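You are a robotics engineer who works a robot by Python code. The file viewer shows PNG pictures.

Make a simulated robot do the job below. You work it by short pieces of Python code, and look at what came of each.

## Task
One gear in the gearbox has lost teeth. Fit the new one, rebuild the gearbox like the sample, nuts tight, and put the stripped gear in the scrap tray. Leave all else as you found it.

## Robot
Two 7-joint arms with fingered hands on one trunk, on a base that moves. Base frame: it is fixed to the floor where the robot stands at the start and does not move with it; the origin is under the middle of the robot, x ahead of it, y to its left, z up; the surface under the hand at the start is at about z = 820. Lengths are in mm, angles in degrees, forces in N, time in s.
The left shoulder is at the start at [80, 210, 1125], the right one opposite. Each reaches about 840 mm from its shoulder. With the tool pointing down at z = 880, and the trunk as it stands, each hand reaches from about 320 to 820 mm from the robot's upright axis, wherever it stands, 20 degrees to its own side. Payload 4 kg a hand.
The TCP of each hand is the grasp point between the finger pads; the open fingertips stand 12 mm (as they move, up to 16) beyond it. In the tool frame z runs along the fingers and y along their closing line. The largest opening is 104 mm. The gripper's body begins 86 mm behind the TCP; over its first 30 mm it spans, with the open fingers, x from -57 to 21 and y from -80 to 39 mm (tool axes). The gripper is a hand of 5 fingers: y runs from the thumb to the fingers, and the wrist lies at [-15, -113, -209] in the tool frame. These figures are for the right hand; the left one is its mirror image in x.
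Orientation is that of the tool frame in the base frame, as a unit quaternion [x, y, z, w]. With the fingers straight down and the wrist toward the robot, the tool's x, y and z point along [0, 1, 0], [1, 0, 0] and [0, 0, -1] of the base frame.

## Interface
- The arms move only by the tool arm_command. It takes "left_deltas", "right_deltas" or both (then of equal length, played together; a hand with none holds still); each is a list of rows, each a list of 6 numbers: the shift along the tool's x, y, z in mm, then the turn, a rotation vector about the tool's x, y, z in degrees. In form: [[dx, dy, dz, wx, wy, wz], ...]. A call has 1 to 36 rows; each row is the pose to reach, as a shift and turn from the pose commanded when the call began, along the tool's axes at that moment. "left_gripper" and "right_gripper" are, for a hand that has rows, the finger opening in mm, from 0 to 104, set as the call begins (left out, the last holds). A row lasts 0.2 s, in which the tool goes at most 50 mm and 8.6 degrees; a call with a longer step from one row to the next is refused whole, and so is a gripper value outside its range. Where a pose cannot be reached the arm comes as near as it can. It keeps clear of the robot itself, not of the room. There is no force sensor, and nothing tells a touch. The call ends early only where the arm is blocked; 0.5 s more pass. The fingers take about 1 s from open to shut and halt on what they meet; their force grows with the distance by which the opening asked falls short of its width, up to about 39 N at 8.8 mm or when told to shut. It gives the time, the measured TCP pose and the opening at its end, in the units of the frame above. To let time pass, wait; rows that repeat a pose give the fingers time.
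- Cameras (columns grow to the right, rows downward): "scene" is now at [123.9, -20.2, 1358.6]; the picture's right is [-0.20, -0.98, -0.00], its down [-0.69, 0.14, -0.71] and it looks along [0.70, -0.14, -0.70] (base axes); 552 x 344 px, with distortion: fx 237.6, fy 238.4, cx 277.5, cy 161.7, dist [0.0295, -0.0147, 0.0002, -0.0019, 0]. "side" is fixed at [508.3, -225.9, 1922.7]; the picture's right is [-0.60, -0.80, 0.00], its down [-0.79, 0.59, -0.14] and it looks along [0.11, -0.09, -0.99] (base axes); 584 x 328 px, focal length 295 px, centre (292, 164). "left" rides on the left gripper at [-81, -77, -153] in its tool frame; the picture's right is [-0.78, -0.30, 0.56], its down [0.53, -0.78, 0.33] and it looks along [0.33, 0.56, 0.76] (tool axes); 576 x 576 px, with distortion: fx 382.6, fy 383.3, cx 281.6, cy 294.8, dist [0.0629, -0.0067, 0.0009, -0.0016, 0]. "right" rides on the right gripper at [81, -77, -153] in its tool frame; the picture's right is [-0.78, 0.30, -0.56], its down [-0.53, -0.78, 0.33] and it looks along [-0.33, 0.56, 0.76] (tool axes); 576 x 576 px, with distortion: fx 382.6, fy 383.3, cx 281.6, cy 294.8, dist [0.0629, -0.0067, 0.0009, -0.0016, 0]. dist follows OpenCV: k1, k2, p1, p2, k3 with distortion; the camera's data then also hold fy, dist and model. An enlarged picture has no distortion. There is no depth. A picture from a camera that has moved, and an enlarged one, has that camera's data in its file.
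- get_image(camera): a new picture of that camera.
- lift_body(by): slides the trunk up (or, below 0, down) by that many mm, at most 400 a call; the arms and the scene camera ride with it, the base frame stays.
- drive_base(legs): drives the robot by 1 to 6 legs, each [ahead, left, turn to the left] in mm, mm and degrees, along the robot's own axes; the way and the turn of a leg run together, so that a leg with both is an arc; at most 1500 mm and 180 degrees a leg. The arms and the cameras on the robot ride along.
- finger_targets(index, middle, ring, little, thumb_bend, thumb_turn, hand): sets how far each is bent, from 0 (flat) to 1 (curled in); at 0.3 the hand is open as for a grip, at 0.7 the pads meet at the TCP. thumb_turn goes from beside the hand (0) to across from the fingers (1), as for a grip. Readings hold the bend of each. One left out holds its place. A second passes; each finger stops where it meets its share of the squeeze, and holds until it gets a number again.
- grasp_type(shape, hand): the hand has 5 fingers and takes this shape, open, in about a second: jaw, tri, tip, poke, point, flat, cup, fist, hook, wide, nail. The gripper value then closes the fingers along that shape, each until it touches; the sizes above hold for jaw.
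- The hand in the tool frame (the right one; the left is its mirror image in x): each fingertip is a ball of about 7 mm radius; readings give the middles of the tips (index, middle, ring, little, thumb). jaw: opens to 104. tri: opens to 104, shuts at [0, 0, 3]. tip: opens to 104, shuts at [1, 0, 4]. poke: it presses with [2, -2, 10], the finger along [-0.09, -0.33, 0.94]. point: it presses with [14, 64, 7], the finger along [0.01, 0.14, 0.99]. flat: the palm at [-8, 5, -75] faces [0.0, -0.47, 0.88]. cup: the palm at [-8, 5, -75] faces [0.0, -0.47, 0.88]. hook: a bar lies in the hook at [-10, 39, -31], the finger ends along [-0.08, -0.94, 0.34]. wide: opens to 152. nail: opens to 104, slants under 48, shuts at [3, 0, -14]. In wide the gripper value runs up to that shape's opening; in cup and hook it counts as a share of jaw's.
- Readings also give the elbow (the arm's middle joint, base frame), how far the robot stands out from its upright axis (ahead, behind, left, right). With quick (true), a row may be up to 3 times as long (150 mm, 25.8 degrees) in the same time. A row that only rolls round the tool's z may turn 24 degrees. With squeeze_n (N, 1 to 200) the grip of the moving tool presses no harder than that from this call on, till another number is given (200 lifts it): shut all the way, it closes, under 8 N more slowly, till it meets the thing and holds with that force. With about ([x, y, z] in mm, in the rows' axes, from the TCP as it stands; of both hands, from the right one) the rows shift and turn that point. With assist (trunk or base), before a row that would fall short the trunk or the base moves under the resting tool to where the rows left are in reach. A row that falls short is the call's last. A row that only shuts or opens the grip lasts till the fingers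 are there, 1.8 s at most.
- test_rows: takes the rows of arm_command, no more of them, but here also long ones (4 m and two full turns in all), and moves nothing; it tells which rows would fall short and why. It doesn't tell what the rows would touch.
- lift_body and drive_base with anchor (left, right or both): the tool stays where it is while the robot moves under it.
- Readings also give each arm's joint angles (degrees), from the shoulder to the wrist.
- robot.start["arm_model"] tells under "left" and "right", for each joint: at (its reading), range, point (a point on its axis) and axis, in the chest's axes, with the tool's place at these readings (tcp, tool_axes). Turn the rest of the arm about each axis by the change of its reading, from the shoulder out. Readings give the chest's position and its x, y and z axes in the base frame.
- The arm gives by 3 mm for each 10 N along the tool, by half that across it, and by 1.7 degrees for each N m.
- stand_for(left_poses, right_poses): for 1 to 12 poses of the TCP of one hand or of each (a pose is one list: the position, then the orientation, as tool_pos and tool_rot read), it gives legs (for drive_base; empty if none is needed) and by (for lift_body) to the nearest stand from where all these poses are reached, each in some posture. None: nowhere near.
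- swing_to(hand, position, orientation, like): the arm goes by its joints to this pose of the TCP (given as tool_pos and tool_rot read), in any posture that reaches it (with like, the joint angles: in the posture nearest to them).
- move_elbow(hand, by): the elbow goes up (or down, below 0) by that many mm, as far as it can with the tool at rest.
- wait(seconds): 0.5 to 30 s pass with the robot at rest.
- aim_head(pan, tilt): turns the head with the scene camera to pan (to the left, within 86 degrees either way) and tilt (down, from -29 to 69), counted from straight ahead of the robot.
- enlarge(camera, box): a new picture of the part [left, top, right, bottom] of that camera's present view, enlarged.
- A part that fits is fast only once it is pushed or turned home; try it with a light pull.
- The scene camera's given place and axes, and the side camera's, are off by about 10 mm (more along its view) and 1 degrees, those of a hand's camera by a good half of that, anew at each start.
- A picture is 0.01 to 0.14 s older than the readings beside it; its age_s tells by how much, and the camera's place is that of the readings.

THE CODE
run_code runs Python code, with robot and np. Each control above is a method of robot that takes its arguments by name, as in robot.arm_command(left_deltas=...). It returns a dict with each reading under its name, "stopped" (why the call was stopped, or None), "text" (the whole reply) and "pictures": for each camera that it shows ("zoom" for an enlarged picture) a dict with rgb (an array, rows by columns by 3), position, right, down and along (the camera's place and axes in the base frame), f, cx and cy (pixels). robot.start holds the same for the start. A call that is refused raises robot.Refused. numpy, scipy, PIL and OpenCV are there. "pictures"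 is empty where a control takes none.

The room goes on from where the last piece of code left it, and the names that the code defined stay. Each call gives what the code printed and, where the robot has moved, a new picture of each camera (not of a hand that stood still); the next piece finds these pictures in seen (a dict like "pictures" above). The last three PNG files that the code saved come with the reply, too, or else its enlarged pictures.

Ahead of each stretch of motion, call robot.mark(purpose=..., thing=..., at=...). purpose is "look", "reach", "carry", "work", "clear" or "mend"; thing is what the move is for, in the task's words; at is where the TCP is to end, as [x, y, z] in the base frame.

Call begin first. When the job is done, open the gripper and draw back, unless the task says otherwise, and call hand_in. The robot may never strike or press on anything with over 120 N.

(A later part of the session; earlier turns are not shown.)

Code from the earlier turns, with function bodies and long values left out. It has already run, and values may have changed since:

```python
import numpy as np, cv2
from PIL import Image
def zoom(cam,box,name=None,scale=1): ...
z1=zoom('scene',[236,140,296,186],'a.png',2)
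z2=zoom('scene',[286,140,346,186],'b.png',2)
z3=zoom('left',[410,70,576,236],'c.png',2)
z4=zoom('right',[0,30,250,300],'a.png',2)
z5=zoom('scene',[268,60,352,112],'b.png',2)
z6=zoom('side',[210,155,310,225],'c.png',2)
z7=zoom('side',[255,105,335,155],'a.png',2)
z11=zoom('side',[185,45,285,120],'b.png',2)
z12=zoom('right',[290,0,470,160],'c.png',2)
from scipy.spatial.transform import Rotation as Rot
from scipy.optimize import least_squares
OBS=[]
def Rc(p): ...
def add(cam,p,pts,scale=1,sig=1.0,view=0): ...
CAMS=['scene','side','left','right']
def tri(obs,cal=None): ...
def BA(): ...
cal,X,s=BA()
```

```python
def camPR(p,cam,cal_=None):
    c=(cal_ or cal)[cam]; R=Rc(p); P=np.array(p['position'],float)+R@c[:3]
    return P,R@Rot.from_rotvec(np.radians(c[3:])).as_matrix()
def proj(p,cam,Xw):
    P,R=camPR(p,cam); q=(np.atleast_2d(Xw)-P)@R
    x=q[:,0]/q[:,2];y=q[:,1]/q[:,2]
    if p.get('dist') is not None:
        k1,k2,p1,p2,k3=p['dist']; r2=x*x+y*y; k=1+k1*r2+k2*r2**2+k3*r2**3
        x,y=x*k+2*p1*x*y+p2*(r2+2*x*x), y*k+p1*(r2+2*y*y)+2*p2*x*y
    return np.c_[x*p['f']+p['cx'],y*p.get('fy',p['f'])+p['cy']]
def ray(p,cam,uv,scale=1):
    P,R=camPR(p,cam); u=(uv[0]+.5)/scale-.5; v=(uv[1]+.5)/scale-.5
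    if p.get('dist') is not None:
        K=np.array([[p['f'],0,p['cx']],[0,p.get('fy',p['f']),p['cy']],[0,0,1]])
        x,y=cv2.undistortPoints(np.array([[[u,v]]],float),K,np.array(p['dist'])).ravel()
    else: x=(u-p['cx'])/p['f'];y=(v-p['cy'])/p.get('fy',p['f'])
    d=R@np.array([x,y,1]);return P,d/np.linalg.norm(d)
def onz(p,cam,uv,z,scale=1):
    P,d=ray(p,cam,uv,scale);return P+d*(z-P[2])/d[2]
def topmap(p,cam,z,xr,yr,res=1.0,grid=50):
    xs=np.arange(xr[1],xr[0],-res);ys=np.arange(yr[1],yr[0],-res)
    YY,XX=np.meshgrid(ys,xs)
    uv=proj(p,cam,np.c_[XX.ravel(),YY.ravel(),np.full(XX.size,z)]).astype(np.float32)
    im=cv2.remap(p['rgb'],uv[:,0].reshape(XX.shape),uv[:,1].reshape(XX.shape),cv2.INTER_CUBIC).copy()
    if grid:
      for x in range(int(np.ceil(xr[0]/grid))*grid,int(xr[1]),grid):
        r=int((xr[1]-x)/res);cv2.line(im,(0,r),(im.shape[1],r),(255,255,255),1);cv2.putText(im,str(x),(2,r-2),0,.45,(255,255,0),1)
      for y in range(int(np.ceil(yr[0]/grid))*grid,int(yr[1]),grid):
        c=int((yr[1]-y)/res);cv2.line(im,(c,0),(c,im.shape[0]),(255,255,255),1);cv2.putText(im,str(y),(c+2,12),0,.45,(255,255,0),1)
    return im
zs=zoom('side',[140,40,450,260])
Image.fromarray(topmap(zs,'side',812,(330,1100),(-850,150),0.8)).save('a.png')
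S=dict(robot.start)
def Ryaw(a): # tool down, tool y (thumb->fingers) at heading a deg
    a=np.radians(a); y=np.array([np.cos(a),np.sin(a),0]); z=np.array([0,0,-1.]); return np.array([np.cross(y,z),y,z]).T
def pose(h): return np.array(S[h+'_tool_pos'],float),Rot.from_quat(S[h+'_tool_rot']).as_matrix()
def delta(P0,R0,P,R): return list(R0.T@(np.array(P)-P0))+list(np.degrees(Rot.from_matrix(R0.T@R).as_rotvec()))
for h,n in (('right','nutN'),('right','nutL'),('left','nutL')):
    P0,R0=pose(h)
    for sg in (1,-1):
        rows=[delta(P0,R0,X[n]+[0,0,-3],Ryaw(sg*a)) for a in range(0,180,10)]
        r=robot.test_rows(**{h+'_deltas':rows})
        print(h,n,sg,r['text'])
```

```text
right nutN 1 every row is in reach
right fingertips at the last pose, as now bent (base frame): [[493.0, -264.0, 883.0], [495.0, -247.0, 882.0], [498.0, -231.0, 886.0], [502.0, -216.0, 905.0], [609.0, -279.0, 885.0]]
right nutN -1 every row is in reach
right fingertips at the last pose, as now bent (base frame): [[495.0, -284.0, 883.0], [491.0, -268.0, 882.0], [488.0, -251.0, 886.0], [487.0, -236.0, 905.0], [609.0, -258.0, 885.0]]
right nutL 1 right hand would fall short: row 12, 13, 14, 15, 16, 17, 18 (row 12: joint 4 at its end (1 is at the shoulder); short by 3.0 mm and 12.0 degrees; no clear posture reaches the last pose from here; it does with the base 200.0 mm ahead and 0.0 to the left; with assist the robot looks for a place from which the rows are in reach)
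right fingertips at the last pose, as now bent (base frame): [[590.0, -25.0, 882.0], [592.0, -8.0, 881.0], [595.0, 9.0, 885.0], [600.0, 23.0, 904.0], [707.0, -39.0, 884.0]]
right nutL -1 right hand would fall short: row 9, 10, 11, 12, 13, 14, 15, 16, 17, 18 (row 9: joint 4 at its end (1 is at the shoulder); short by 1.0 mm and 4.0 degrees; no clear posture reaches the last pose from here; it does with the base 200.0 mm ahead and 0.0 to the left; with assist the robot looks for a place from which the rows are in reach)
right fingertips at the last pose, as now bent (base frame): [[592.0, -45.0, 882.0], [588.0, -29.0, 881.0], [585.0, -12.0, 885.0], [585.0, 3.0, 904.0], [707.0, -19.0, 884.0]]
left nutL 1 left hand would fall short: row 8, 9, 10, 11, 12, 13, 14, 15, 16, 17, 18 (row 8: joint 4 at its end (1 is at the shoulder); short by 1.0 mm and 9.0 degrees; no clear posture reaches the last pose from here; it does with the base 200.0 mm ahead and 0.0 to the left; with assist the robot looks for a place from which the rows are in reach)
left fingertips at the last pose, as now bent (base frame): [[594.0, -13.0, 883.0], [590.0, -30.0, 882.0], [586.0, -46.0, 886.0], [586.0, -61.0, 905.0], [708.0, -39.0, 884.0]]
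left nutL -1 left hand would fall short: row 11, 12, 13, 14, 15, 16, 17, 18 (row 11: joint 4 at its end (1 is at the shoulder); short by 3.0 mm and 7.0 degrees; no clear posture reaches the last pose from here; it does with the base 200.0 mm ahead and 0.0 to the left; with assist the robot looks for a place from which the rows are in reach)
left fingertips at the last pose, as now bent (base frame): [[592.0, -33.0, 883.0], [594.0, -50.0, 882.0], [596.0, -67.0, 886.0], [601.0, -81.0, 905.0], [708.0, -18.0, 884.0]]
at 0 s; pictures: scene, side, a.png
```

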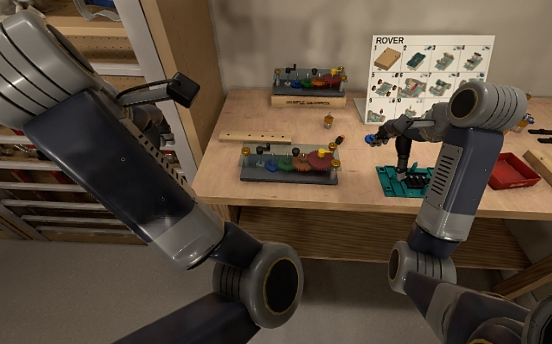

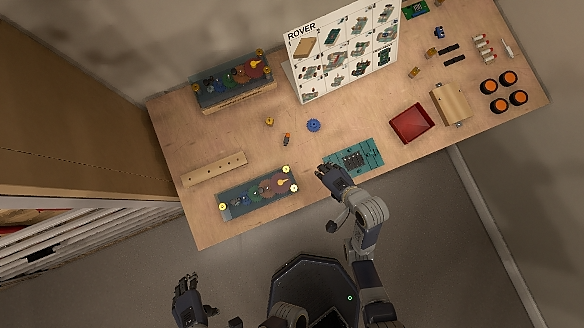

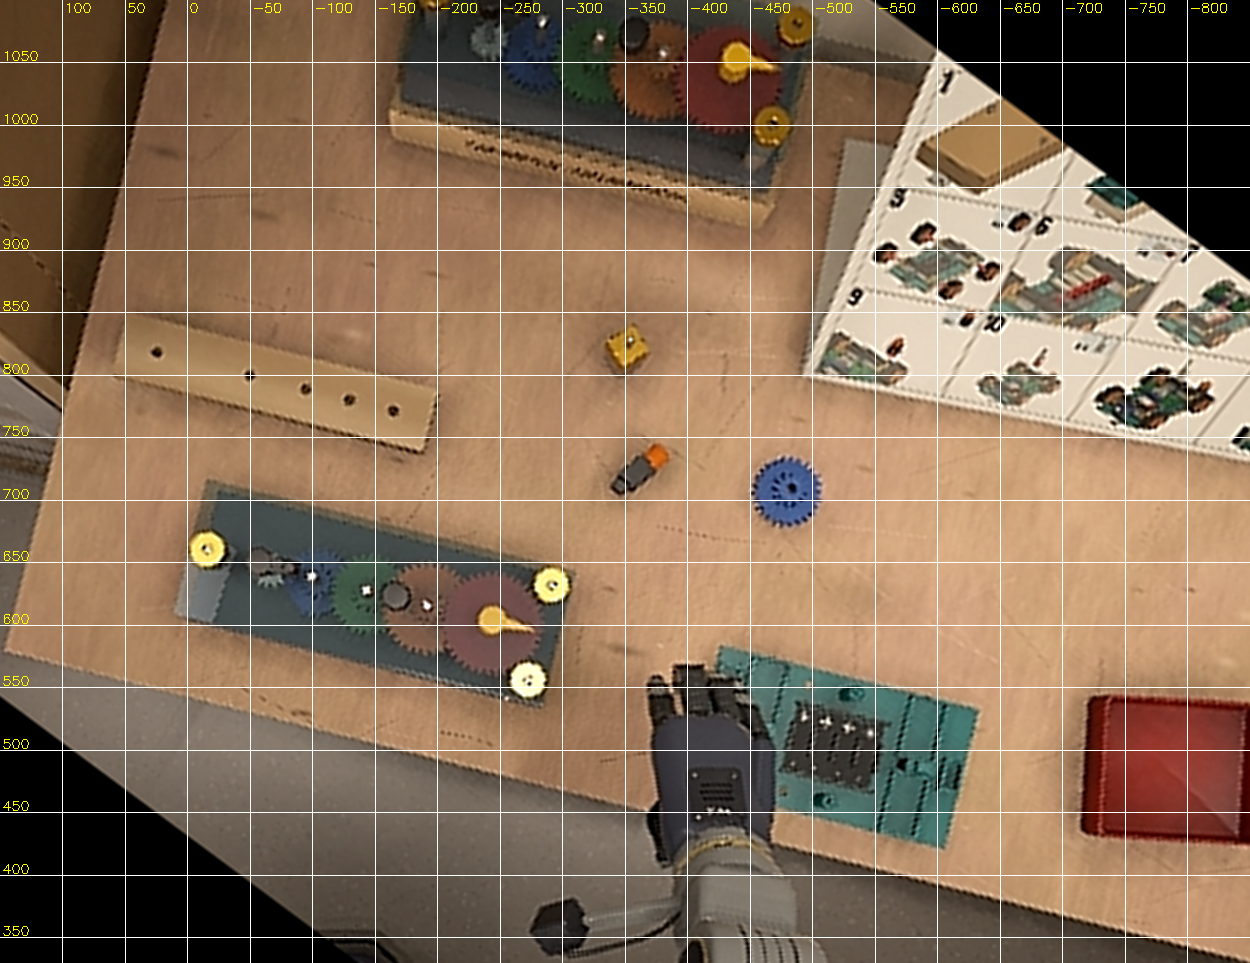

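```python
import re
def Rz(a):
    a=np.radians(a);return np.array([[np.cos(a),-np.sin(a),0],[np.sin(a),np.cos(a),0],[0,0,1]])
def firstfail(t):
    m=re.search(r'fall short: row (\d+)',t); return int(m.group(1)) if m else None
def rollrange(h,Pw,base=(0,0,0),y0=0,dz=0):
    P=Rz(-base[2])@(np.array(Pw)-[base[0],base[1],dz])
    P0,R0=pose(h);out=[]
    for sg in (-1,1):
        angs=[y0+sg*a for a in range(0,241,10)]
        rows=[delta(P0,R0,P,Ryaw(a-base[2])) for a in angs]
        t=robot.test_rows(**{h+'_deltas':rows})['text'];f=firstfail(t)
        why=re.search(r'\(row \d+: ([^;]*);',t)
        out.append((angs[-1] if f is None else (angs[f-2] if f>1 else None), why.group(1)[:22] if why else ''))
    return out
for base in [(80,0,0),(130,0,0),(130,-40,-14),(150,20,-14),(110,30,0)]:
    print(base)
    for n in ('nutL','nutF','nutN'):
        print('  ',n,rollrange('right',X[n]+[0,0,-3],base))
    print('   h5',rollrange('right',X['h5']+[0,0,60],base))
# cabinet edge
pS=robot.start['pictures']
for uv in [(128,0),(165,80),(196,150)]:
    P,d=ray(pS['scene'],'scene',uv);print(P,d,np.degrees(np.arctan2(d[1],d[0])))
for uv in [(30,0),(200,148),(325,255)]:
    P,d=ray(pS['left'],'left',uv);print(P,d,np.degrees(np.arctan2(d[1],d[0])))
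z=zoom('side',[0,40,300,328],'a.png',2)
```

```text
(80, 0, 0)
   nutL [(-60, 'the arm would meet the'), (140, 'joint 4 at its end (1 ')]
   nutF [(-170, 'joint 3, 6, 7 at its e'), (170, 'joint 6, 7 at its end ')]
   nutN [(-140, 'the arm would meet the'), (180, 'the arm would meet the')]
   h5 [(-80, 'joint 4 at its end (1 '), (80, 'joint 4 at its end (1 ')]
(130, 0, 0)
   nutL [(-70, 'the arm would meet the'), (180, 'the arm would meet the')]
   nutF [(-160, 'joint 3, 7 at its end '), (180, 'the arm would meet the')]
   nutN [(-120, 'the arm would meet the'), (180, 'the arm would meet the')]
   h5 [(-110, 'joint 4 at its end (1 '), (100, 'joint 4 at its end (1 ')]
(130, -40, -14)
   nutL [(None, 'the arm would meet the'), (None, 'the arm would meet the')]
   nutF [(-160, 'joint 3, 7 at its end '), (160, 'the arm would meet the')]
   nutN [(-140, 'joint 3, 7 at its end '), (160, 'joint 3, 7 at its end ')]
   h5 [(-40, 'the arm would meet the'), (80, 'joint 4 at its end (1 ')]
(150, 20, -14)
   nutL [(-20, 'the arm would meet the'), (150, 'joint 4, 6 at its end ')]
   nutF [(-160, 'joint 3, 7 at its end '), (160, 'the arm would meet the')]
   nutN [(-140, 'the arm would meet the'), (160, 'the arm would meet the')]
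   h5 [(-90, 'joint 4 at its end (1 '), (80, 'joint 4 at its end (1 ')]
(110, 30, 0)
   nutL [(-140, 'joint 3, 6, 7 at its e'), (180, 'the arm would meet the')]
   nutF [(-170, 'joint 3, 7 at its end '), (180, 'the arm would meet the')]
   nutN [(-130, 'the arm would meet the'), (180, 'the arm would meet the')]
   h5 [(-100, 'joint 4 at its end (1 '), (90, 'joint 4 at its end (1 ')]
[ 128.7   -22.38 1353.94] [ 0.94  0.28 -0.18] 16.695007794409285
[ 128.7   -22.38 1353.94] [ 0.88  0.24 -0.41] 15.335204939137723
[ 128.7   -22.38 1353.94] [ 0.75  0.18 -0.64] 13.696244690900889
[ 384.79   33.7  1212.64] [ 0.94  0.31 -0.12] 18.058375457029438
[ 384.79   33.7  1212.64] [ 0.84  0.27 -0.47] 17.858091547212403
[ 384.79   33.7  1212.64] [ 0.6   0.19 -0.78] 17.40393079594802
at 0 s; pictures: scene, side, a.png
```

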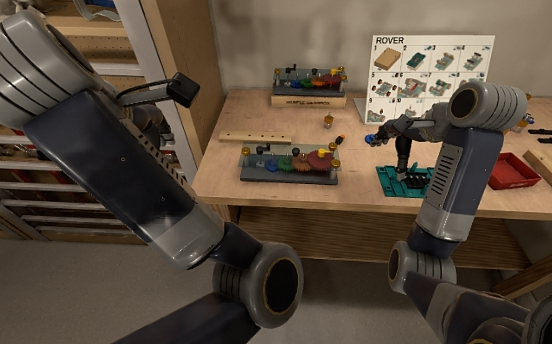

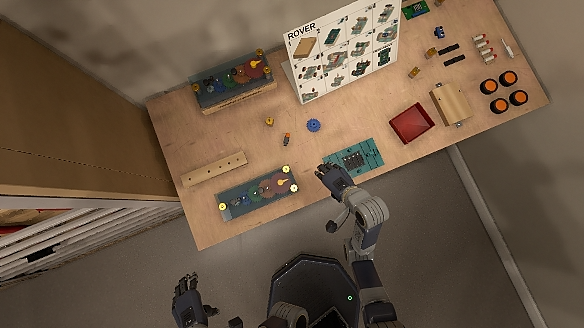

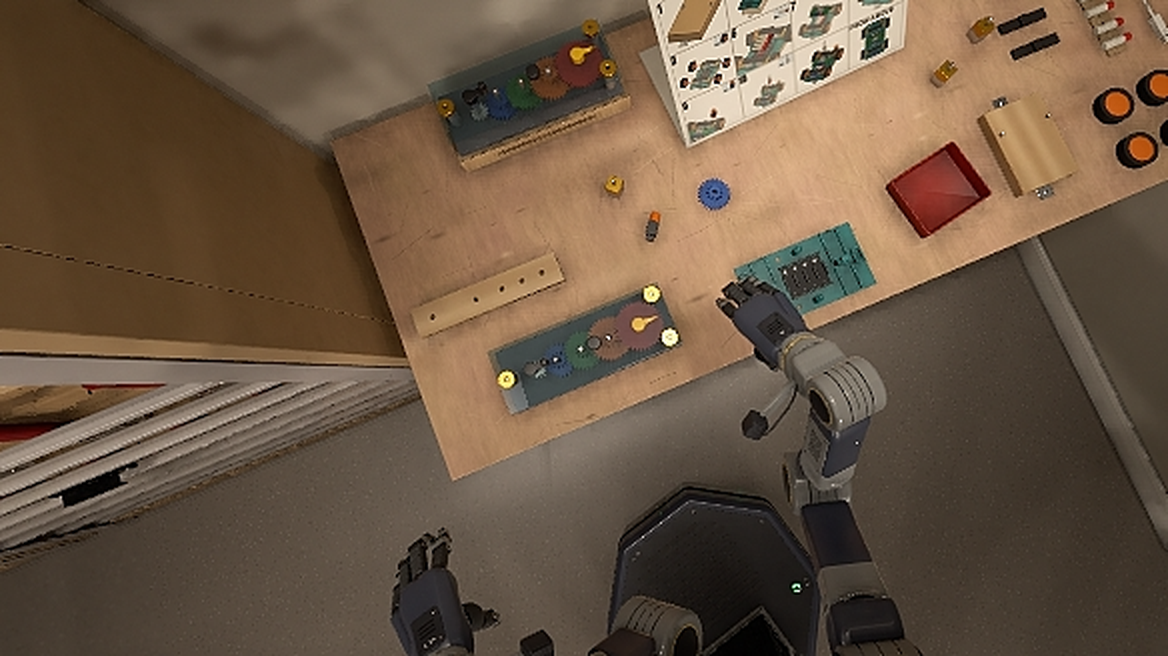

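```python
for uv in [(0,355),(200,360),(400,366),(0,382),(300,381)]:
    P,d=ray(z,'side',uv,2);az=np.arctan2(d[1],d[0])
    A=np.array([[np.cos(az),-np.cos(np.radians(17.8))],[np.sin(az),-np.sin(np.radians(17.8))]])
    t=np.linalg.solve(A,np.array([384.8,33.7])-P[:2]);print(uv,P[:2]+t[0]*A[:,0], onz(z,'side',uv,812,2))
print('base front',[onz(z,'side',uv,300,2) for uv in [(622,545),(690,490),(775,505)]])

CMD={h:pose(h) for h in('left','right')}
LOG=[]
def upd(r,h='right',quiet=False):
    for k,v in r.items():
        if k not in('pictures','text'): S[k]=v
    LOG.append({k:v for k,v in r.items() if k!='pictures'})
    if not quiet:
        P,R=pose(h);Pc,Rc_=CMD[h]
        print('t=%.1f'%S['time_s'],'stop:',r['stopped'],'P',P,'yaw %.1f'%yawof(R),'err',P-Pc,np.degrees(Rot.from_matrix(R@Rc_.T).as_rotvec()),'w',S[h+'_gripper_width'])
    return r
def yawof(R): return np.degrees(np.arctan2(R[1,1],R[0,1]))
```

```text
(0, 355) [828.18 176.05] [1192.13  633.4   812.  ]
(200, 360) [831.35 177.07] [988.08 372.58 812.  ]
(400, 366) [836.05 178.58] [783.  113.1 812. ]
(0, 382) [794.65 165.29] [1153.09  654.85  812.  ]
(300, 381) [792.19 164.5 ] [860.57 258.52 812.  ]
base front [array([257.83,  83.43, 300.  ]), array([ 262.47, -117.36,  300.  ]), array([ 116.71, -256.53,  300.  ])]
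at 0 s; pictures: none, as the robot has not moved
```

```python
robot.mark(purpose='reach',thing='gearbox',at=[600,-331,958])
r=robot.drive_base(legs=[[115,30,0]]);print(r['text'])
upd(r,quiet=True)
r=robot.grasp_type(shape='tri',hand='right');upd(r,quiet=True);print(r['text'])
CMD={h:pose(h) for h in('left','right')}
```

```text
time_s: 1.9
left_tool_pos: [574.3, 143.3, 1063.3]
left_tool_rot: [0.708, 0.706, 0.0, -0.002]
left_gripper_width: 103.9
left_shape: jaw
left_bend: [0.3, 0.3, 0.3, 0.3, 0.3, 0.97]
left_fingertips: [[-6.0, 58.5, 3.4], [10.9, 58.9, 4.5], [28.2, 59.5, 0.0], [43.2, 56.7, -18.8], [0.5, -58.6, 2.1]]
left_joint angles: [-51.5, 74.6, 37.2, 110.0, -59.8, -115.5, -30.4]
left_elbow: [363.2, 8.7, 1029.7]
right_tool_pos: [601.8, -332.1, 958.7]
right_tool_rot: [0.708, 0.707, 0.0, -0.001]
right_gripper_width: 103.8
right_shape: jaw
right_bend: [0.3, 0.3, 0.3, 0.3, 0.3, 0.97]
right_fingertips: [[5.6, 58.0, 2.6], [-11.1, 58.4, 3.9], [-27.4, 59.1, 0.1], [-42.6, 56.6, -19.0], [0.0, -59.1, 1.5]]
right_joint angles: [31.5, 45.3, -2.2, 104.4, 20.8, -114.8, -14.8]
right_elbow: [364.5, -287.7, 896.9]
trunk travel left (down, up): [-500.0, 340.0]
robot x, y, heading: [119.5, 29.7, 0.0]
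stands out: [561.0, 270.0, 299.0, 424.0]
chest position: [118.3, 28.3, 1124.6]
chest axes: [[1.0, -0.0016, -0.0023], [0.0016, 1.0, 0.0012], [0.0023, -0.0012, 1.0]]
head pan, tilt: [-11.6, 44.6]
time_s: 2.8
left_tool_pos: [574.6, 143.2, 1063.2]
left_tool_rot: [0.708, 0.706, 0.0, -0.002]
left_gripper_width: 103.9
left_shape: jaw
left_bend: [0.3, 0.3, 0.3, 0.3, 0.3, 0.97]
left_fingertips: [[-6.0, 58.5, 3.4], [10.9, 58.9, 4.5], [28.2, 59.5, 0.0], [43.2, 56.7, -18.8], [0.5, -58.6, 2.1]]
left_joint angles: [-51.5, 74.6, 37.2, 110.0, -59.8, -115.4, -30.4]
left_elbow: [363.2, 8.7, 1029.7]
right_tool_pos: [601.9, -332.2, 958.5]
right_tool_rot: [0.708, 0.707, 0.0, -0.001]
right_gripper_width: 102.0
right_shape: tri
right_bend: [0.31, 0.3, 0.93, 0.93, 0.3, 0.97]
right_fingertips: [[9.0, 58.2, 2.8], [-8.4, 58.6, 4.3], [-25.3, -7.8, -51.8], [-36.6, -9.1, -55.9], [0.0, -59.1, 1.5]]
right_joint angles: [31.5, 45.3, -2.2, 104.4, 20.8, -114.8, -14.8]
right_elbow: [364.5, -287.7, 896.9]
trunk travel left (down, up): [-500.0, 340.0]
robot x, y, heading: [119.4, 29.7, 0.0]
stands out: [561.0, 270.0, 299.0, 424.0]
chest position: [118.4, 28.3, 1124.6]
chest axes: [[1.0, -0.0017, -0.0025], [0.0017, 1.0, 0.0012], [0.0025, -0.0012, 1.0]]
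head pan, tilt: [-11.6, 44.6]
at 3 s; pictures: scene, right, left, side
```

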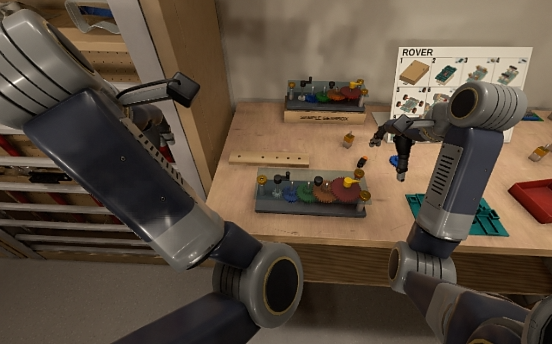

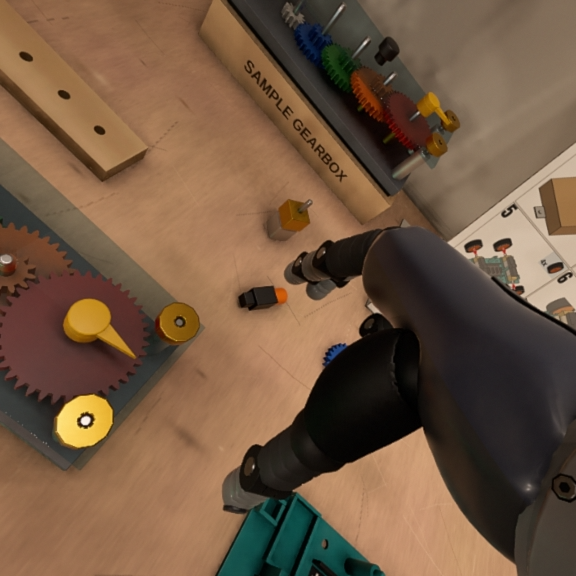

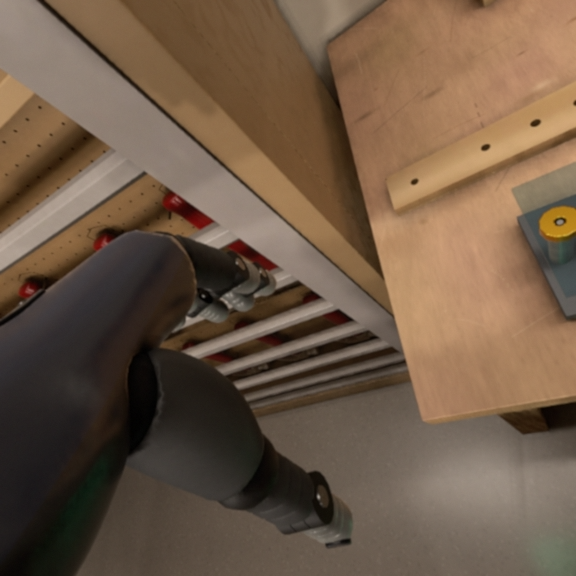

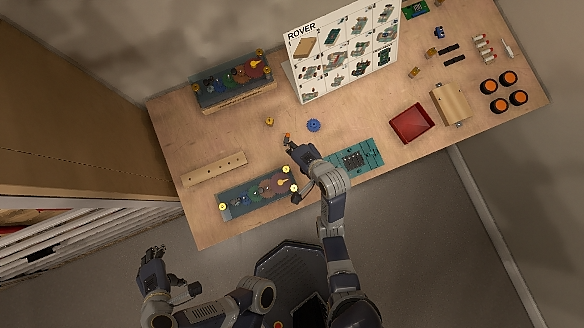

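```python
w1=zoom('right',[0,240,220,470],'a.png',2)
w2=zoom('scene',[250,160,375,220],'b.png',2)
w3=zoom('right',[0,0,470,260],'c.png',2)
for w,c in((w1,'right'),(w2,'scene'),(w3,'right')):
    print(c,{k:tuple(np.round((proj(w,c,v)[0]+.5)*2-.5)) for k,v in X.items() if (0<proj(w,c,v)[0]).all() and (proj(w,c,v)[0]<w['rgb'].shape[1::-1]).all()})
```

```text
right {'bNR': (np.float64(374.0), np.float64(1130.0)), 'cFR': (np.float64(1047.0), np.float64(436.0)), 'nutF': (np.float64(922.0), np.float64(405.0)), 'nutN': (np.float64(472.0), np.float64(884.0)), 'ptr': (np.float64(482.0), np.float64(375.0)), 'sO': (np.float64(89.0), np.float64(93.0))}
scene {'bNR': (np.float64(1022.0), np.float64(562.0)), 'cFL': (np.float64(68.0), np.float64(144.0)), 'cFR': (np.float64(993.0), np.float64(181.0)), 'crank': (np.float64(240.0), np.float64(231.0)), 'h3': (np.float64(235.0), np.float64(60.0)), 'h4': (np.float64(333.0), np.float64(64.0)), 'h5': (np.float64(431.0), np.float64(66.0)), 'handle': (np.float64(331.0), np.float64(193.0)), 'knob': (np.float64(603.0), np.float64(247.0)), 'nutF': (np.float64(961.0), np.float64(187.0)), 'nutL': (np.float64(101.0), np.float64(244.0)), 'nutN': (np.float64(1011.0), np.float64(381.0)), 'ptr': (np.float64(862.0), np.float64(256.0)), 'sB': (np.float64(371.0), np.float64(270.0)), 'sG': (np.float64(517.0), np.float64(277.0)), 'sO': (np.float64(678.0), np.float64(283.0))}
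right {'Sknob': (np.float64(961.0), np.float64(112.0)), 'SnutF': (np.float64(1112.0), np.float64(292.0)), 'SnutN': (np.float64(1081.0), np.float64(348.0)), 'Sptr': (np.float64(1063.0), np.float64(246.0)), 'SsB': (np.float64(842.0), np.float64(19.0)), 'SsG': (np.float64(904.0), np.float64(99.0)), 'SsO': (np.float64(968.0), np.float64(181.0)), 'bNR': (np.float64(166.0), np.float64(1147.0)), 'cFR': (np.float64(499.0), np.float64(804.0)), 'h3': (np.float64(81.0), np.float64(154.0)), 'h4': (np.float64(166.0), np.float64(240.0)), 'h5': (np.float64(246.0), np.float64(320.0)), 'mot': (np.float64(762.0), np.float64(491.0)), 'nutF': (np.float64(437.0), np.float64(788.0)), 'nutN': (np.float64(215.0), np.float64(1025.0)), 'ptr': (np.float64(220.0), np.float64(774.0)), 'sO': (np.float64(25.0), np.float64(634.0))}
at 3 s; pictures: a.png, b.png, c.png
```

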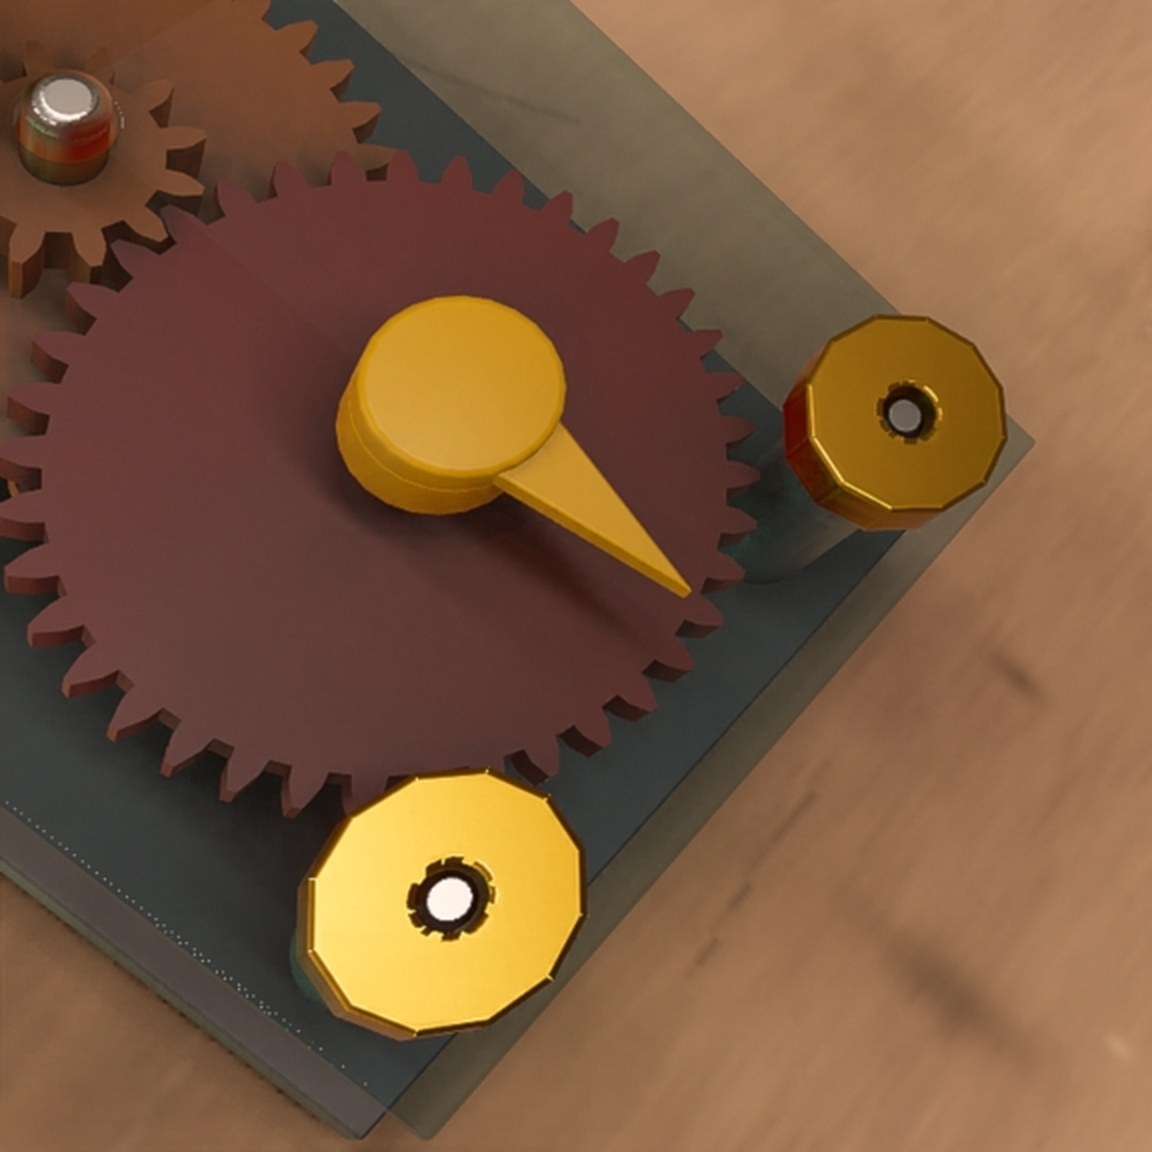

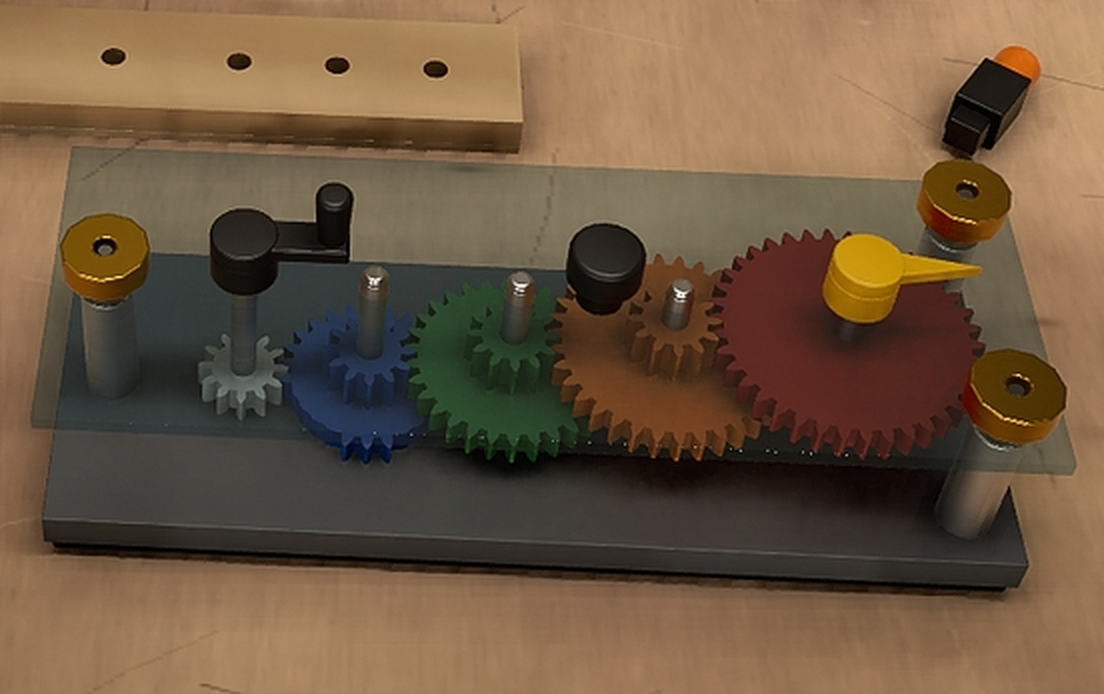

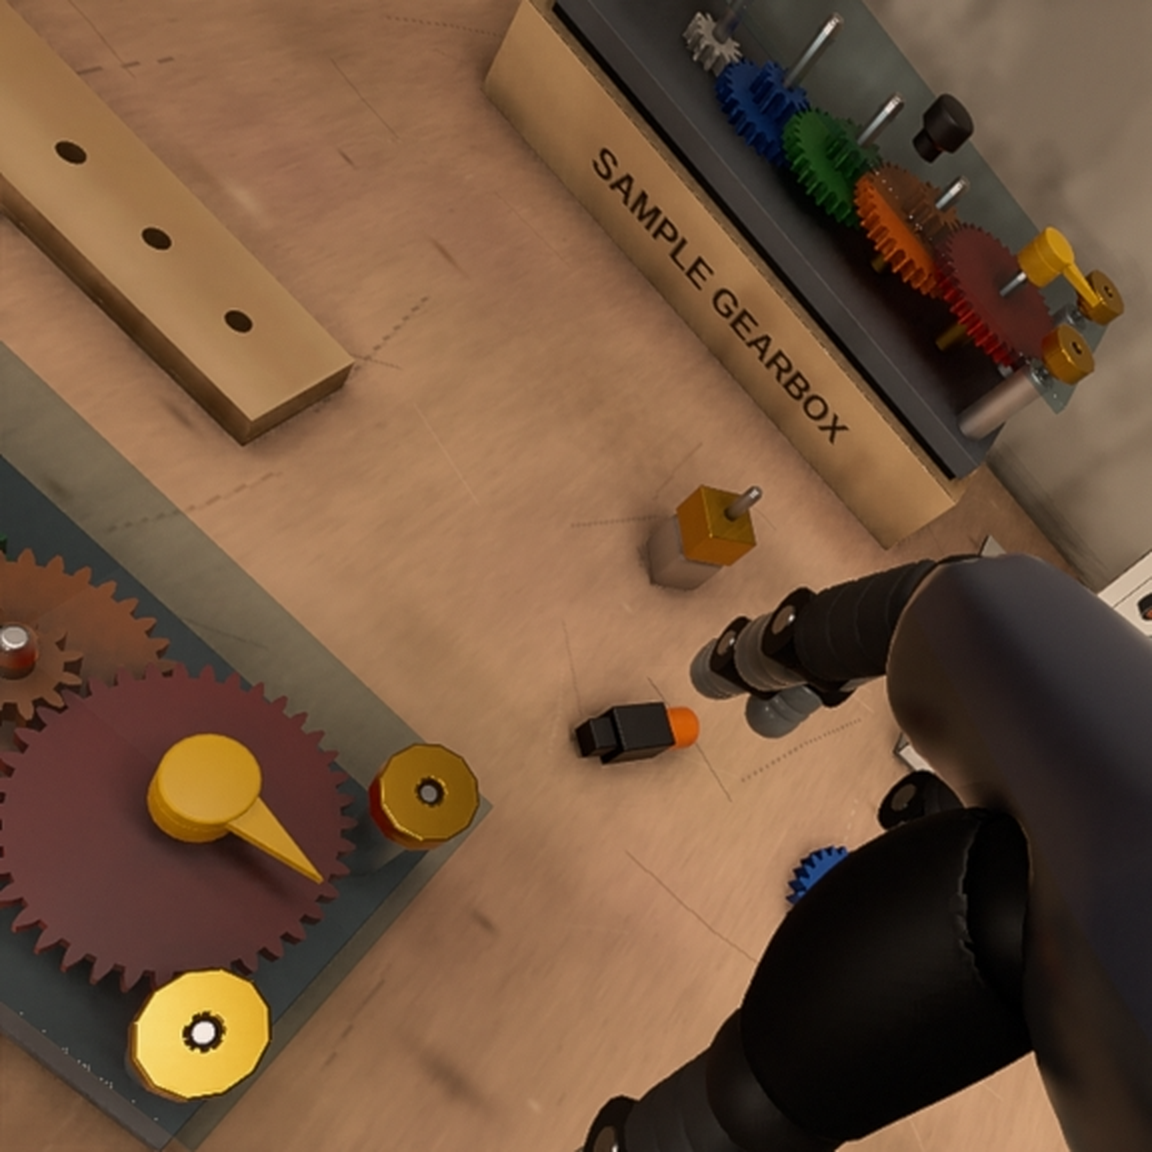

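```python
add('right',w1,dict(sO=(69,96),ptr=(461,382),nutF=(909,411),nutN=(450,898),cFR=(1036,441)),2,view=1)
add('scene',w2,dict(nutL=(105,246),crank=(244,232),handle=(334,194),sB=(375,271),sG=(521,278),knob=(606,249),sO=(682,285),ptr=(867,258),nutF=(966,189),nutN=(1017,384),cFL=(72,146),bNR=(1028,565),h2=(113,56),h3=(239,61),h4=(337,65),h5=(435,69)),2,view=1)
add('right',w3,dict(h3=(71,152),h4=(156,238),h5=(238,321),mot=(755,492),SsB=(836,19),SsG=(898,100),SsO=(963,182),SnutF=(1108,291),SnutN=(1078,347)),2,view=1,sig=1.0)
w4=zoom('right',[200,230,400,530],'a.png',2)
w5=zoom('left',[380,90,576,330],'b.png',2)
w6=zoom('scene',[275,70,385,130],'c.png',2)
P,R=pose('right')
tips=np.array(S['right_fingertips'])
print((proj(w4,'right',P+tips@R.T)+.5)*2-.5, w4['f'])
```

```text
[[ 599.57  142.62]
 [ 679.93  207.01]
 [ 998.11  585.95]
 [1100.26  639.78]
 [ 388.95  990.37]] 749.7
at 3 s; pictures: a.png, b.png, c.png
```

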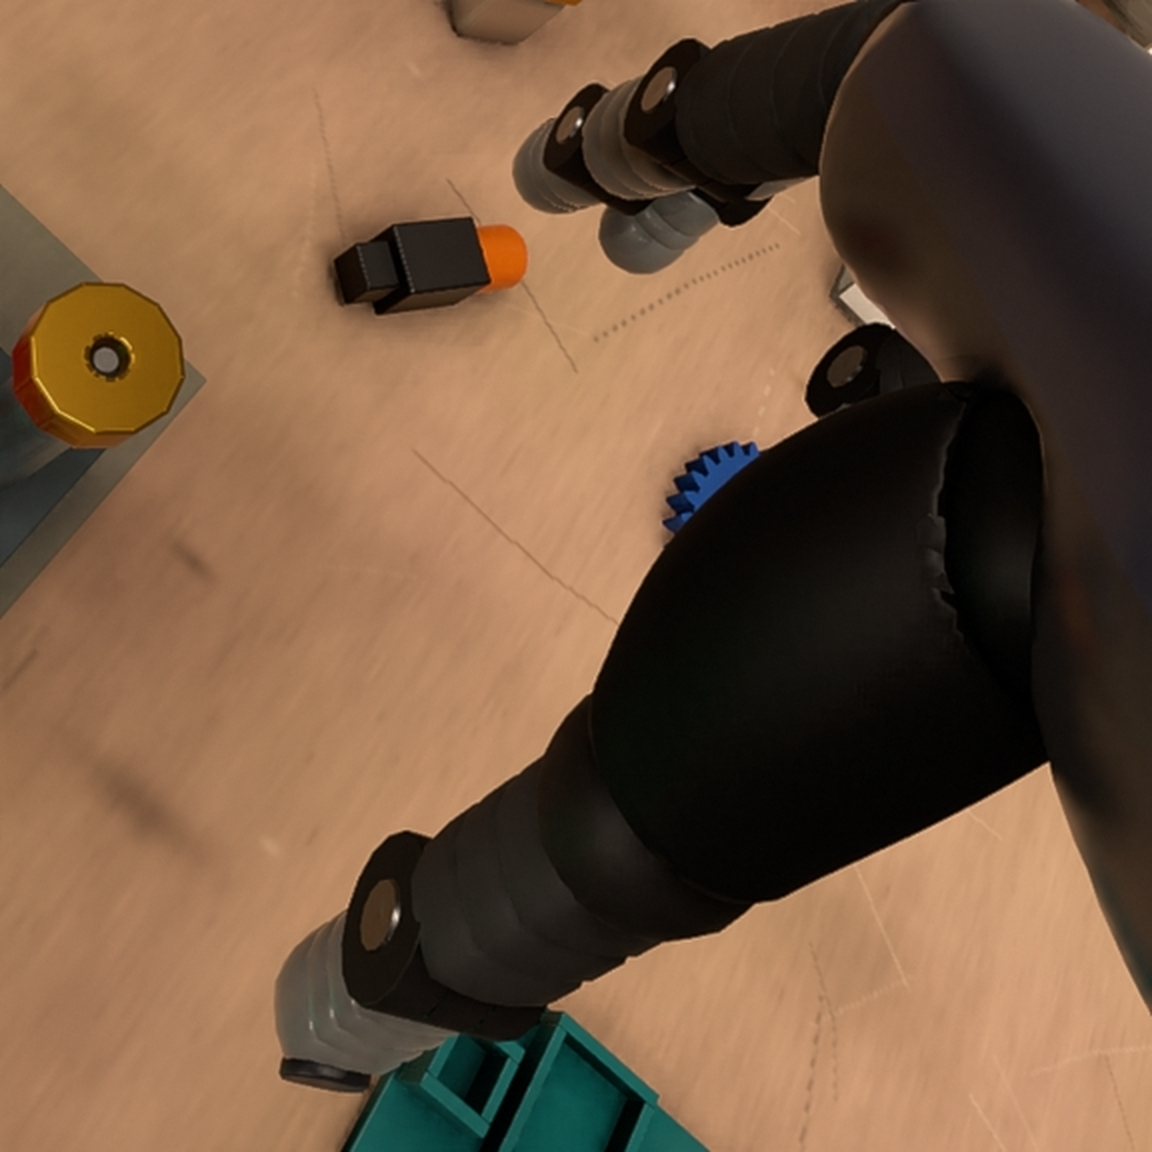

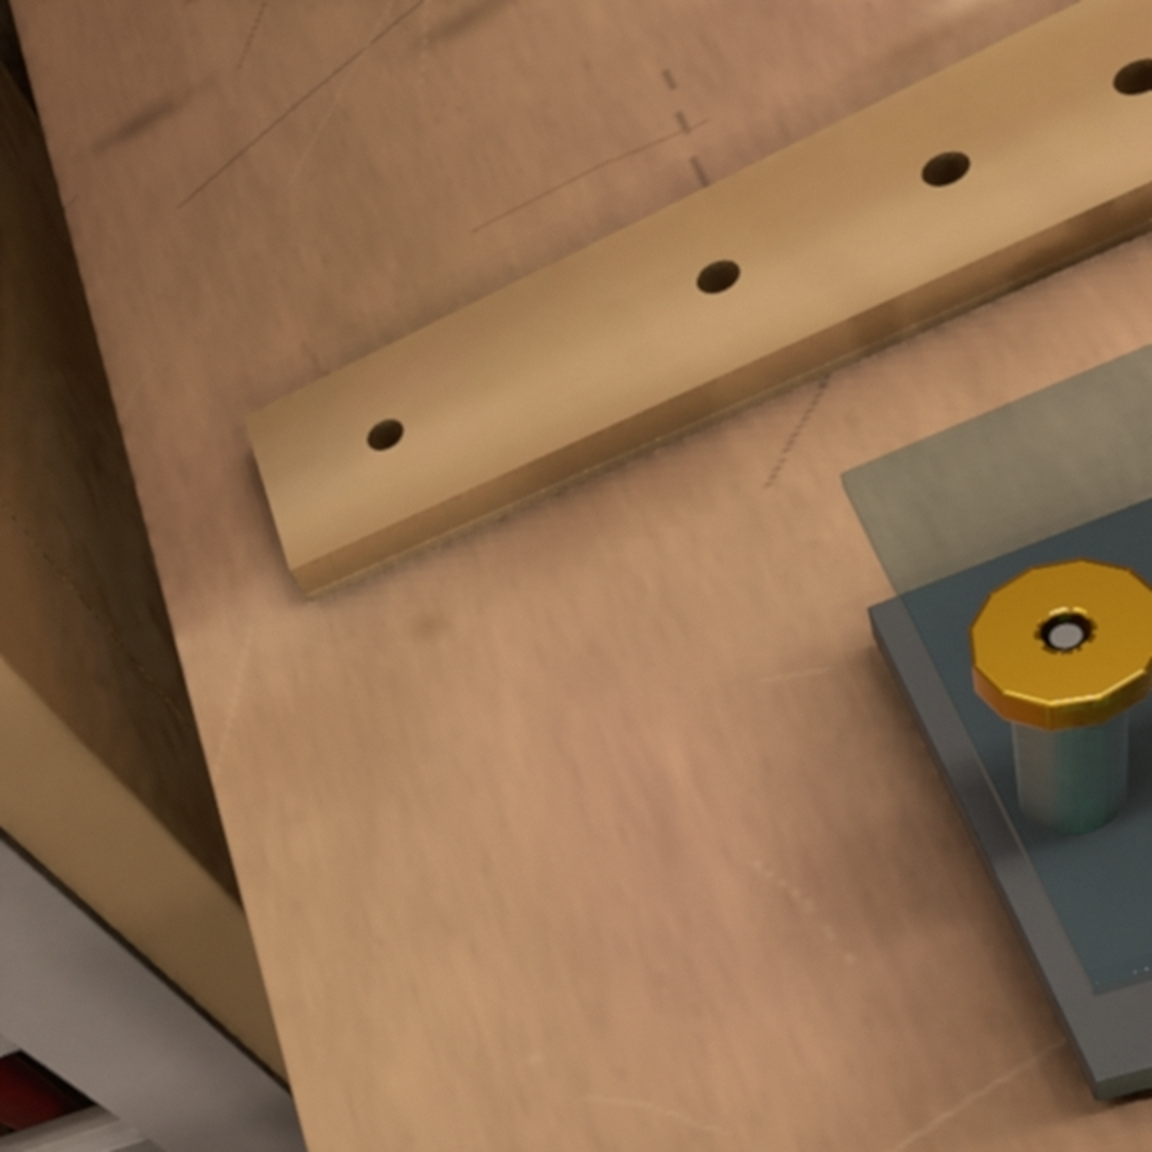

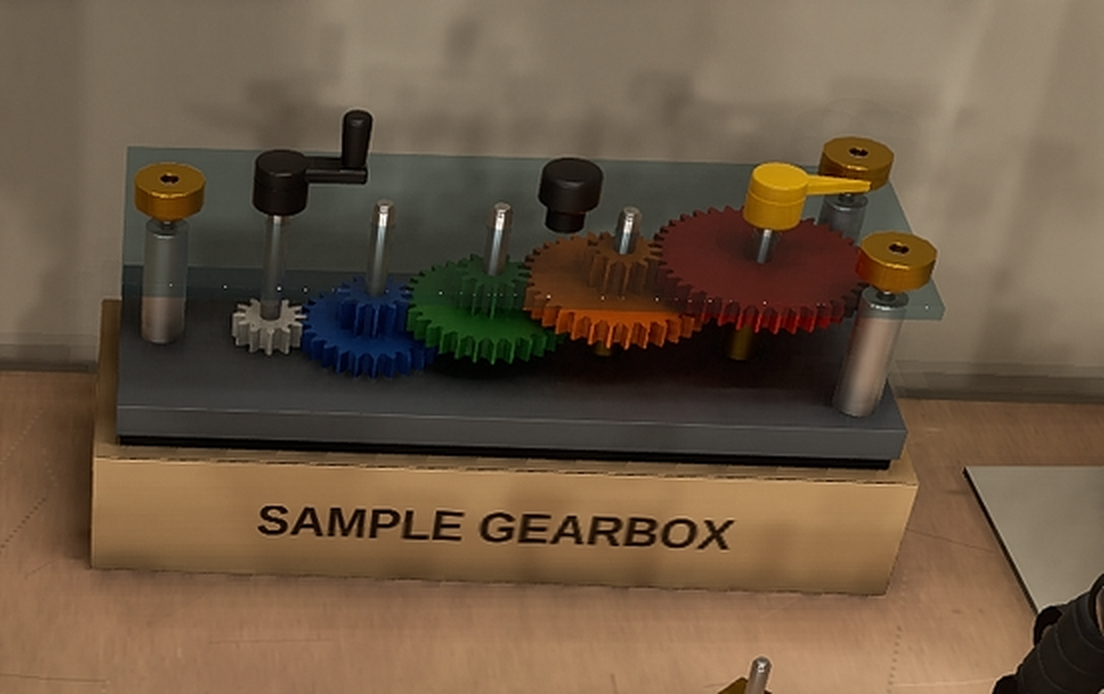

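```python
FIX={}
for i,(n,uv) in {0:('fi0',(557,169)),1:('fm0',(643,230)),4:('ft0',(342,1012))}.items():
    FIX[n]=P+R@tips[i]; add('right',w4,{n:uv},2,sig=3 if i<4 else 5,view=1)
add('left',w5,dict(h1=(385,434),h2=(717,276),h3=(945,168),cFL=(841,474),nutL=(1066,631)),2,view=1)
add('scene',w6,dict(SnutL=(170,179),Scrank=(281,162),SsB=(385,204),SsG=(503,207),SsO=(631,211),Sknob=(571,170),Sptr=(779,177),SnutF=(858,152),SnutN=(899,248),mot=(762,661)),2,view=1)
from scipy.sparse import lil_matrix
PRI={}
def BA(verbose=True):
    global cal,X,VP
    cnt={}
    for o in OBS: cnt[o['name']]=cnt.get(o['name'],0)+1
    names=sorted(n for n in cnt if cnt[n]>1 and n not in FIX)
    ob=[o for o in OBS if o['name'] in FIX or cnt[o['name']]>1]
    views=sorted({(o['cam'],o['view']) for o in ob if o['cam']!='side'})
    X0=np.array([tri([o for o in OBS if o['name']==n],cal) for n in names])
    nv=len(views);allN=names+list(FIX)
    ci=np.array([CAMS.index(o['cam']) for o in ob]);pi=np.array([allN.index(o['name']) for o in ob])
    vi=np.array([views.index((o['cam'],o['view'])) if (o['cam']!='side' and o['name'] not in FIX) else nv for o in ob])
    Rs=np.array([o['R'] for o in ob]);Ps=np.array([o['pos'] for o in ob]);xy=np.array([[o['x'],o['y']] for o in ob]);wt=np.array([o['f']/o['sig'] for o in ob])
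    FX=np.array(list(FIX.values())).reshape(-1,3)
    sc=np.concatenate([(1 if c in('scene','side') else .55)*np.array([6,6,10,.6,.6,.6]) for c in CAMS])
    def rep(x):
        C=x[:24].reshape(4,6)[ci]+np.r_[x[24:24+6*nv].reshape(-1,6),np.zeros((1,6))][vi]
        XX=np.r_[x[24+6*nv:].reshape(-1,3),FX][pi]
        q=np.einsum('nji,nj->ni',Rs,XX-Ps)-C[:,:3]
        q=Rot.from_rotvec(np.radians(C[:,3:])).inv().apply(q)
        return (q[:,:2]/q[:,2:]-xy)*wt[:,None]
    def res(x):
        return np.r_[rep(x).ravel(),x[:24]/sc,(x[24:24+6*nv].reshape(-1,6)/np.array([.25,.25,.25,.05,.05,.05])).ravel()]
    s=least_squares(res,np.r_[np.concatenate([cal[c] for c in CAMS]),np.zeros(6*nv),X0.ravel()],loss='soft_l1',f_scale=2)
    cal={c:s.x[6*i:6*i+6] for i,c in enumerate(CAMS)};X=dict(zip(names,s.x[24+6*nv:].reshape(-1,3)))
    VP=dict(zip(views,s.x[24:24+6*nv].reshape(-1,6)))
    e=rep(s.x)
    cov=np.linalg.inv(s.jac.T@s.jac);sd=np.sqrt(np.diag(cov))
    if verbose:
        for i,c in enumerate(CAMS): print(c,cal[c],'sd',sd[6*i:6*i+6])
        print('rms',np.sqrt((e**2).mean()),'worst',[(ob[i]['name'],ob[i]['cam'],ob[i]['view'],e[i].round(1)) for i in np.argsort(-np.abs(e).max(1))[:4]])
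        for i,k in enumerate(names):
            if k[0]!='S': print(k,X[k],sd[24+6*nv+3*i:][:3])
BA();print(VP)
```

```text
scene [ 3.65 -4.62  8.52 -0.21 -0.4  -0.81] sd [2.14 2.17 2.38 0.18 0.19 0.19]
side [-0.44 -2.88 -3.46 -0.25  0.11 -0.43] sd [4.05 4.61 3.56 0.25 0.23 0.15]
left [ 0.26 -5.13  2.79  0.4   0.06 -0.42] sd [1.89 1.82 2.29 0.21 0.22 0.23]
right [ 3.39 -1.68 -8.43  0.13  0.17  0.13] sd [0.91 0.88 1.92 0.18 0.2  0.18]
rms 0.3324075793044139 worst [('nutL', 'scene', 0, array([ 0.1, -1.4])), ('nutN', 'right', 0, array([-1.1,  0.4])), ('Sptr', 'right', 0, array([-1. , -0.3])), ('mot', 'right', 1, array([ 1. , -0.1]))]
bNR [ 532.88 -281.63  835.08] [1.3  1.14 2.15]
cFL [702.56 -30.29 883.08] [1.66 1.23 2.3 ]
cFR [ 634.46 -306.78  883.76] [1.34 1.08 2.03]
crank [638.87 -72.21 904.59] [1.54 1.15 2.17]
h2 [793.28 -54.41 832.17] [2.04 1.36 2.72]
h3 [782.32 -98.25 832.33] [1.81 1.28 2.4 ]
h4 [ 773.88 -132.34  832.28] [1.82 1.25 2.41]
h5 [ 765.3  -166.41  832.85] [1.81 1.22 2.41]
handle [633.33 -96.93 921.6 ] [1.5  1.12 2.08]
knob [ 613.64 -172.24  904.9 ] [1.34 1.03 1.94]
mot [ 808.89 -347.18  880.08] [1.85 1.29 2.18]
nutF [ 622.85 -287.44  897.07] [1.26 1.03 1.89]
nutL [648.42 -33.25 896.49] [1.52 1.19 2.2 ]
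nutN [ 552.6  -270.15  897.29] [1.15 1.01 1.82]
ptr [ 596.64 -243.54  904.7 ] [1.21 1.   1.86]
sB [ 629.81 -109.21  889.92] [1.5  1.13 2.16]
sG [ 619.29 -150.09  890.1 ] [1.37 1.06 2.  ]
sO [ 608.66 -195.14  889.78] [1.25 1.02 1.91]
{('left', 0): array([ 0.13, -0.  , -0.07,  0.  ,  0.04,  0.  ]), ('left', 1): array([-0.13, -0.02,  0.07,  0.  , -0.04, -0.01]), ('right', 0): array([-0.26, -0.09, -0.07,  0.01, -0.08, -0.02]), ('right', 1): array([ 0.22,  0.11,  0.05, -0.01,  0.07,  0.02]), ('scene', 0): array([ 0.07, -0.07,  0.03,  0.  ,  0.03,  0.  ]), ('scene', 1): array([-0.06,  0.06, -0.02, -0.  , -0.03, -0.01])}
at 3 s; pictures: none, as the robot has not moved
```

```python
from scipy.spatial.transform import Slerp
def asR(a): return Ryaw(a) if np.isscalar(a) else np.array(a)
def send(poses,h='right',grip=None,sq=None,quiet=False,test=False):
    """poses: list of absolute (P,R) in the commanded frame"""
    P0,R0=CMD[h];rows=[[float(x) for x in delta(P0,R0,P,R)] for P,R in poses]
    if test: return robot.test_rows(**{h+'_deltas':rows})['text']
    kw={h+'_deltas':rows}
    if grip is not None: kw[h+'_gripper']=float(grip)
    if sq is not None: kw['squeeze_n']=sq
    r=robot.arm_command(**kw)
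    CMD[h]=(np.array(poses[-1][0],float),poses[-1][1])
    upd(r,h,quiet)
    if r['stopped']: print('STOPPED',r['text'][:600])
    return r
def plan(wps,Rend=None,h='right',vmax=42,v0=6,v1=4,acc=12,rnd=25,rs=(0,1)):
    P0,R0=CMD[h];R1=R0 if Rend is None else asR(Rend)
    W=[P0]+[np.array(w,float) for w in wps];pts=[W[0]]
    for i in range(1,len(W)-1):
        a,b=W[i-1]-W[i],W[i+1]-W[i];la,lb=np.linalg.norm(a),np.linalg.norm(b)
        if la<1e-6 or lb<1e-6: continue
        A=W[i]+a/la*min(rnd,la*.5);B=W[i]+b/lb*min(rnd,lb*.5)
        for t in np.linspace(0,1,12): pts.append((1-t)**2*A+2*t*(1-t)*W[i]+t*t*B)
    pts.append(W[-1]);pts=np.array(pts)
    s=np.r_[0,np.cumsum(np.linalg.norm(np.diff(pts,axis=0),axis=1)+1e-9)];L=s[-1]
    ang=np.degrees(Rot.from_matrix(R0.T@R1).magnitude())
    ss=np.linspace(0,L,400)
    v=np.minimum(vmax,np.minimum(np.sqrt(v0**2+2*acc*ss),np.sqrt(v1**2+2*acc*(L-ss))))
    fr=np.clip((ss/L-rs[0])/(rs[1]-rs[0]),0,1)
    dt=np.maximum(np.diff(ss)/(.5*(v[1:]+v[:-1])),np.diff(fr)*ang/8.0)
    T=np.r_[0,np.cumsum(dt)];n=max(1,int(np.ceil(T[-1])))
    sl=Slerp([0,1],Rot.from_matrix([R0,R1]));out=[]
    for t in np.linspace(0,T[-1],n+1)[1:]:
        si=np.interp(t,T,ss);f=np.clip(np.interp(t,T,fr),0,1)
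        out.append((np.array([np.interp(si,s,pts[:,k]) for k in range(3)]),sl(f).as_matrix()))
    return out
def go(wps,Rend=None,h='right',grip=None,sq=None,**k):
    ps=plan(wps,Rend,h,**k)
    t=send(ps,h,test=True) if len(ps)<=36 else 'long'
    if 'fall short' in t or t=='long': print('NOT SENT',len(ps),t);return None
    return send(ps,h,grip,sq)
def grip(w,sq=None,h='right'):
    r=send([CMD[h]],h,w,sq);print(' tips',S[h+'_fingertips'][0],S[h+'_fingertips'][1],S[h+'_fingertips'][4]);return r
tipP=onz(w1,'right',(690,592),X['ptr'][2]-1.5,2);d=tipP-X['ptr'];print('pointer heading',np.degrees(np.arctan2(d[1],d[0])),np.linalg.norm(d))
d=X['handle']-X['crank'];print('crank heading',np.degrees(np.arctan2(d[1],d[0])),np.linalg.norm(d[:2]))
d=X['ptr']-X['nutL'];print('box heading',np.degrees(np.arctan2(d[1],d[0])))
robot.mark(purpose='reach',thing='pointer on the gearbox',at=[597,-243,904])
go([[X['ptr'][0],X['ptr'][1],955],[X['ptr'][0],X['ptr'][1],932]],-20,grip=40)
print(S['right_fingertips'])
```

```text
pointer heading -104.58157145322478 31.80295939967279
crank heading -102.62435140295365 25.331333198615717
box heading -103.83327798214444
t=5.1 stop: None P [ 595.4 -242.9  931.8] yaw -20.0 err [-1.24  0.64 -0.2 ] [0.03 0.16 0.05] w 39.8
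[[9.4, 26.6, 4.4], [-9.1, 26.7, 4.4], [-25.4, -6.9, -54.0], [-36.2, -8.4, -62.3], [0.0, -27.8, 3.1]]
at 5 s; pictures: scene, right, side
```

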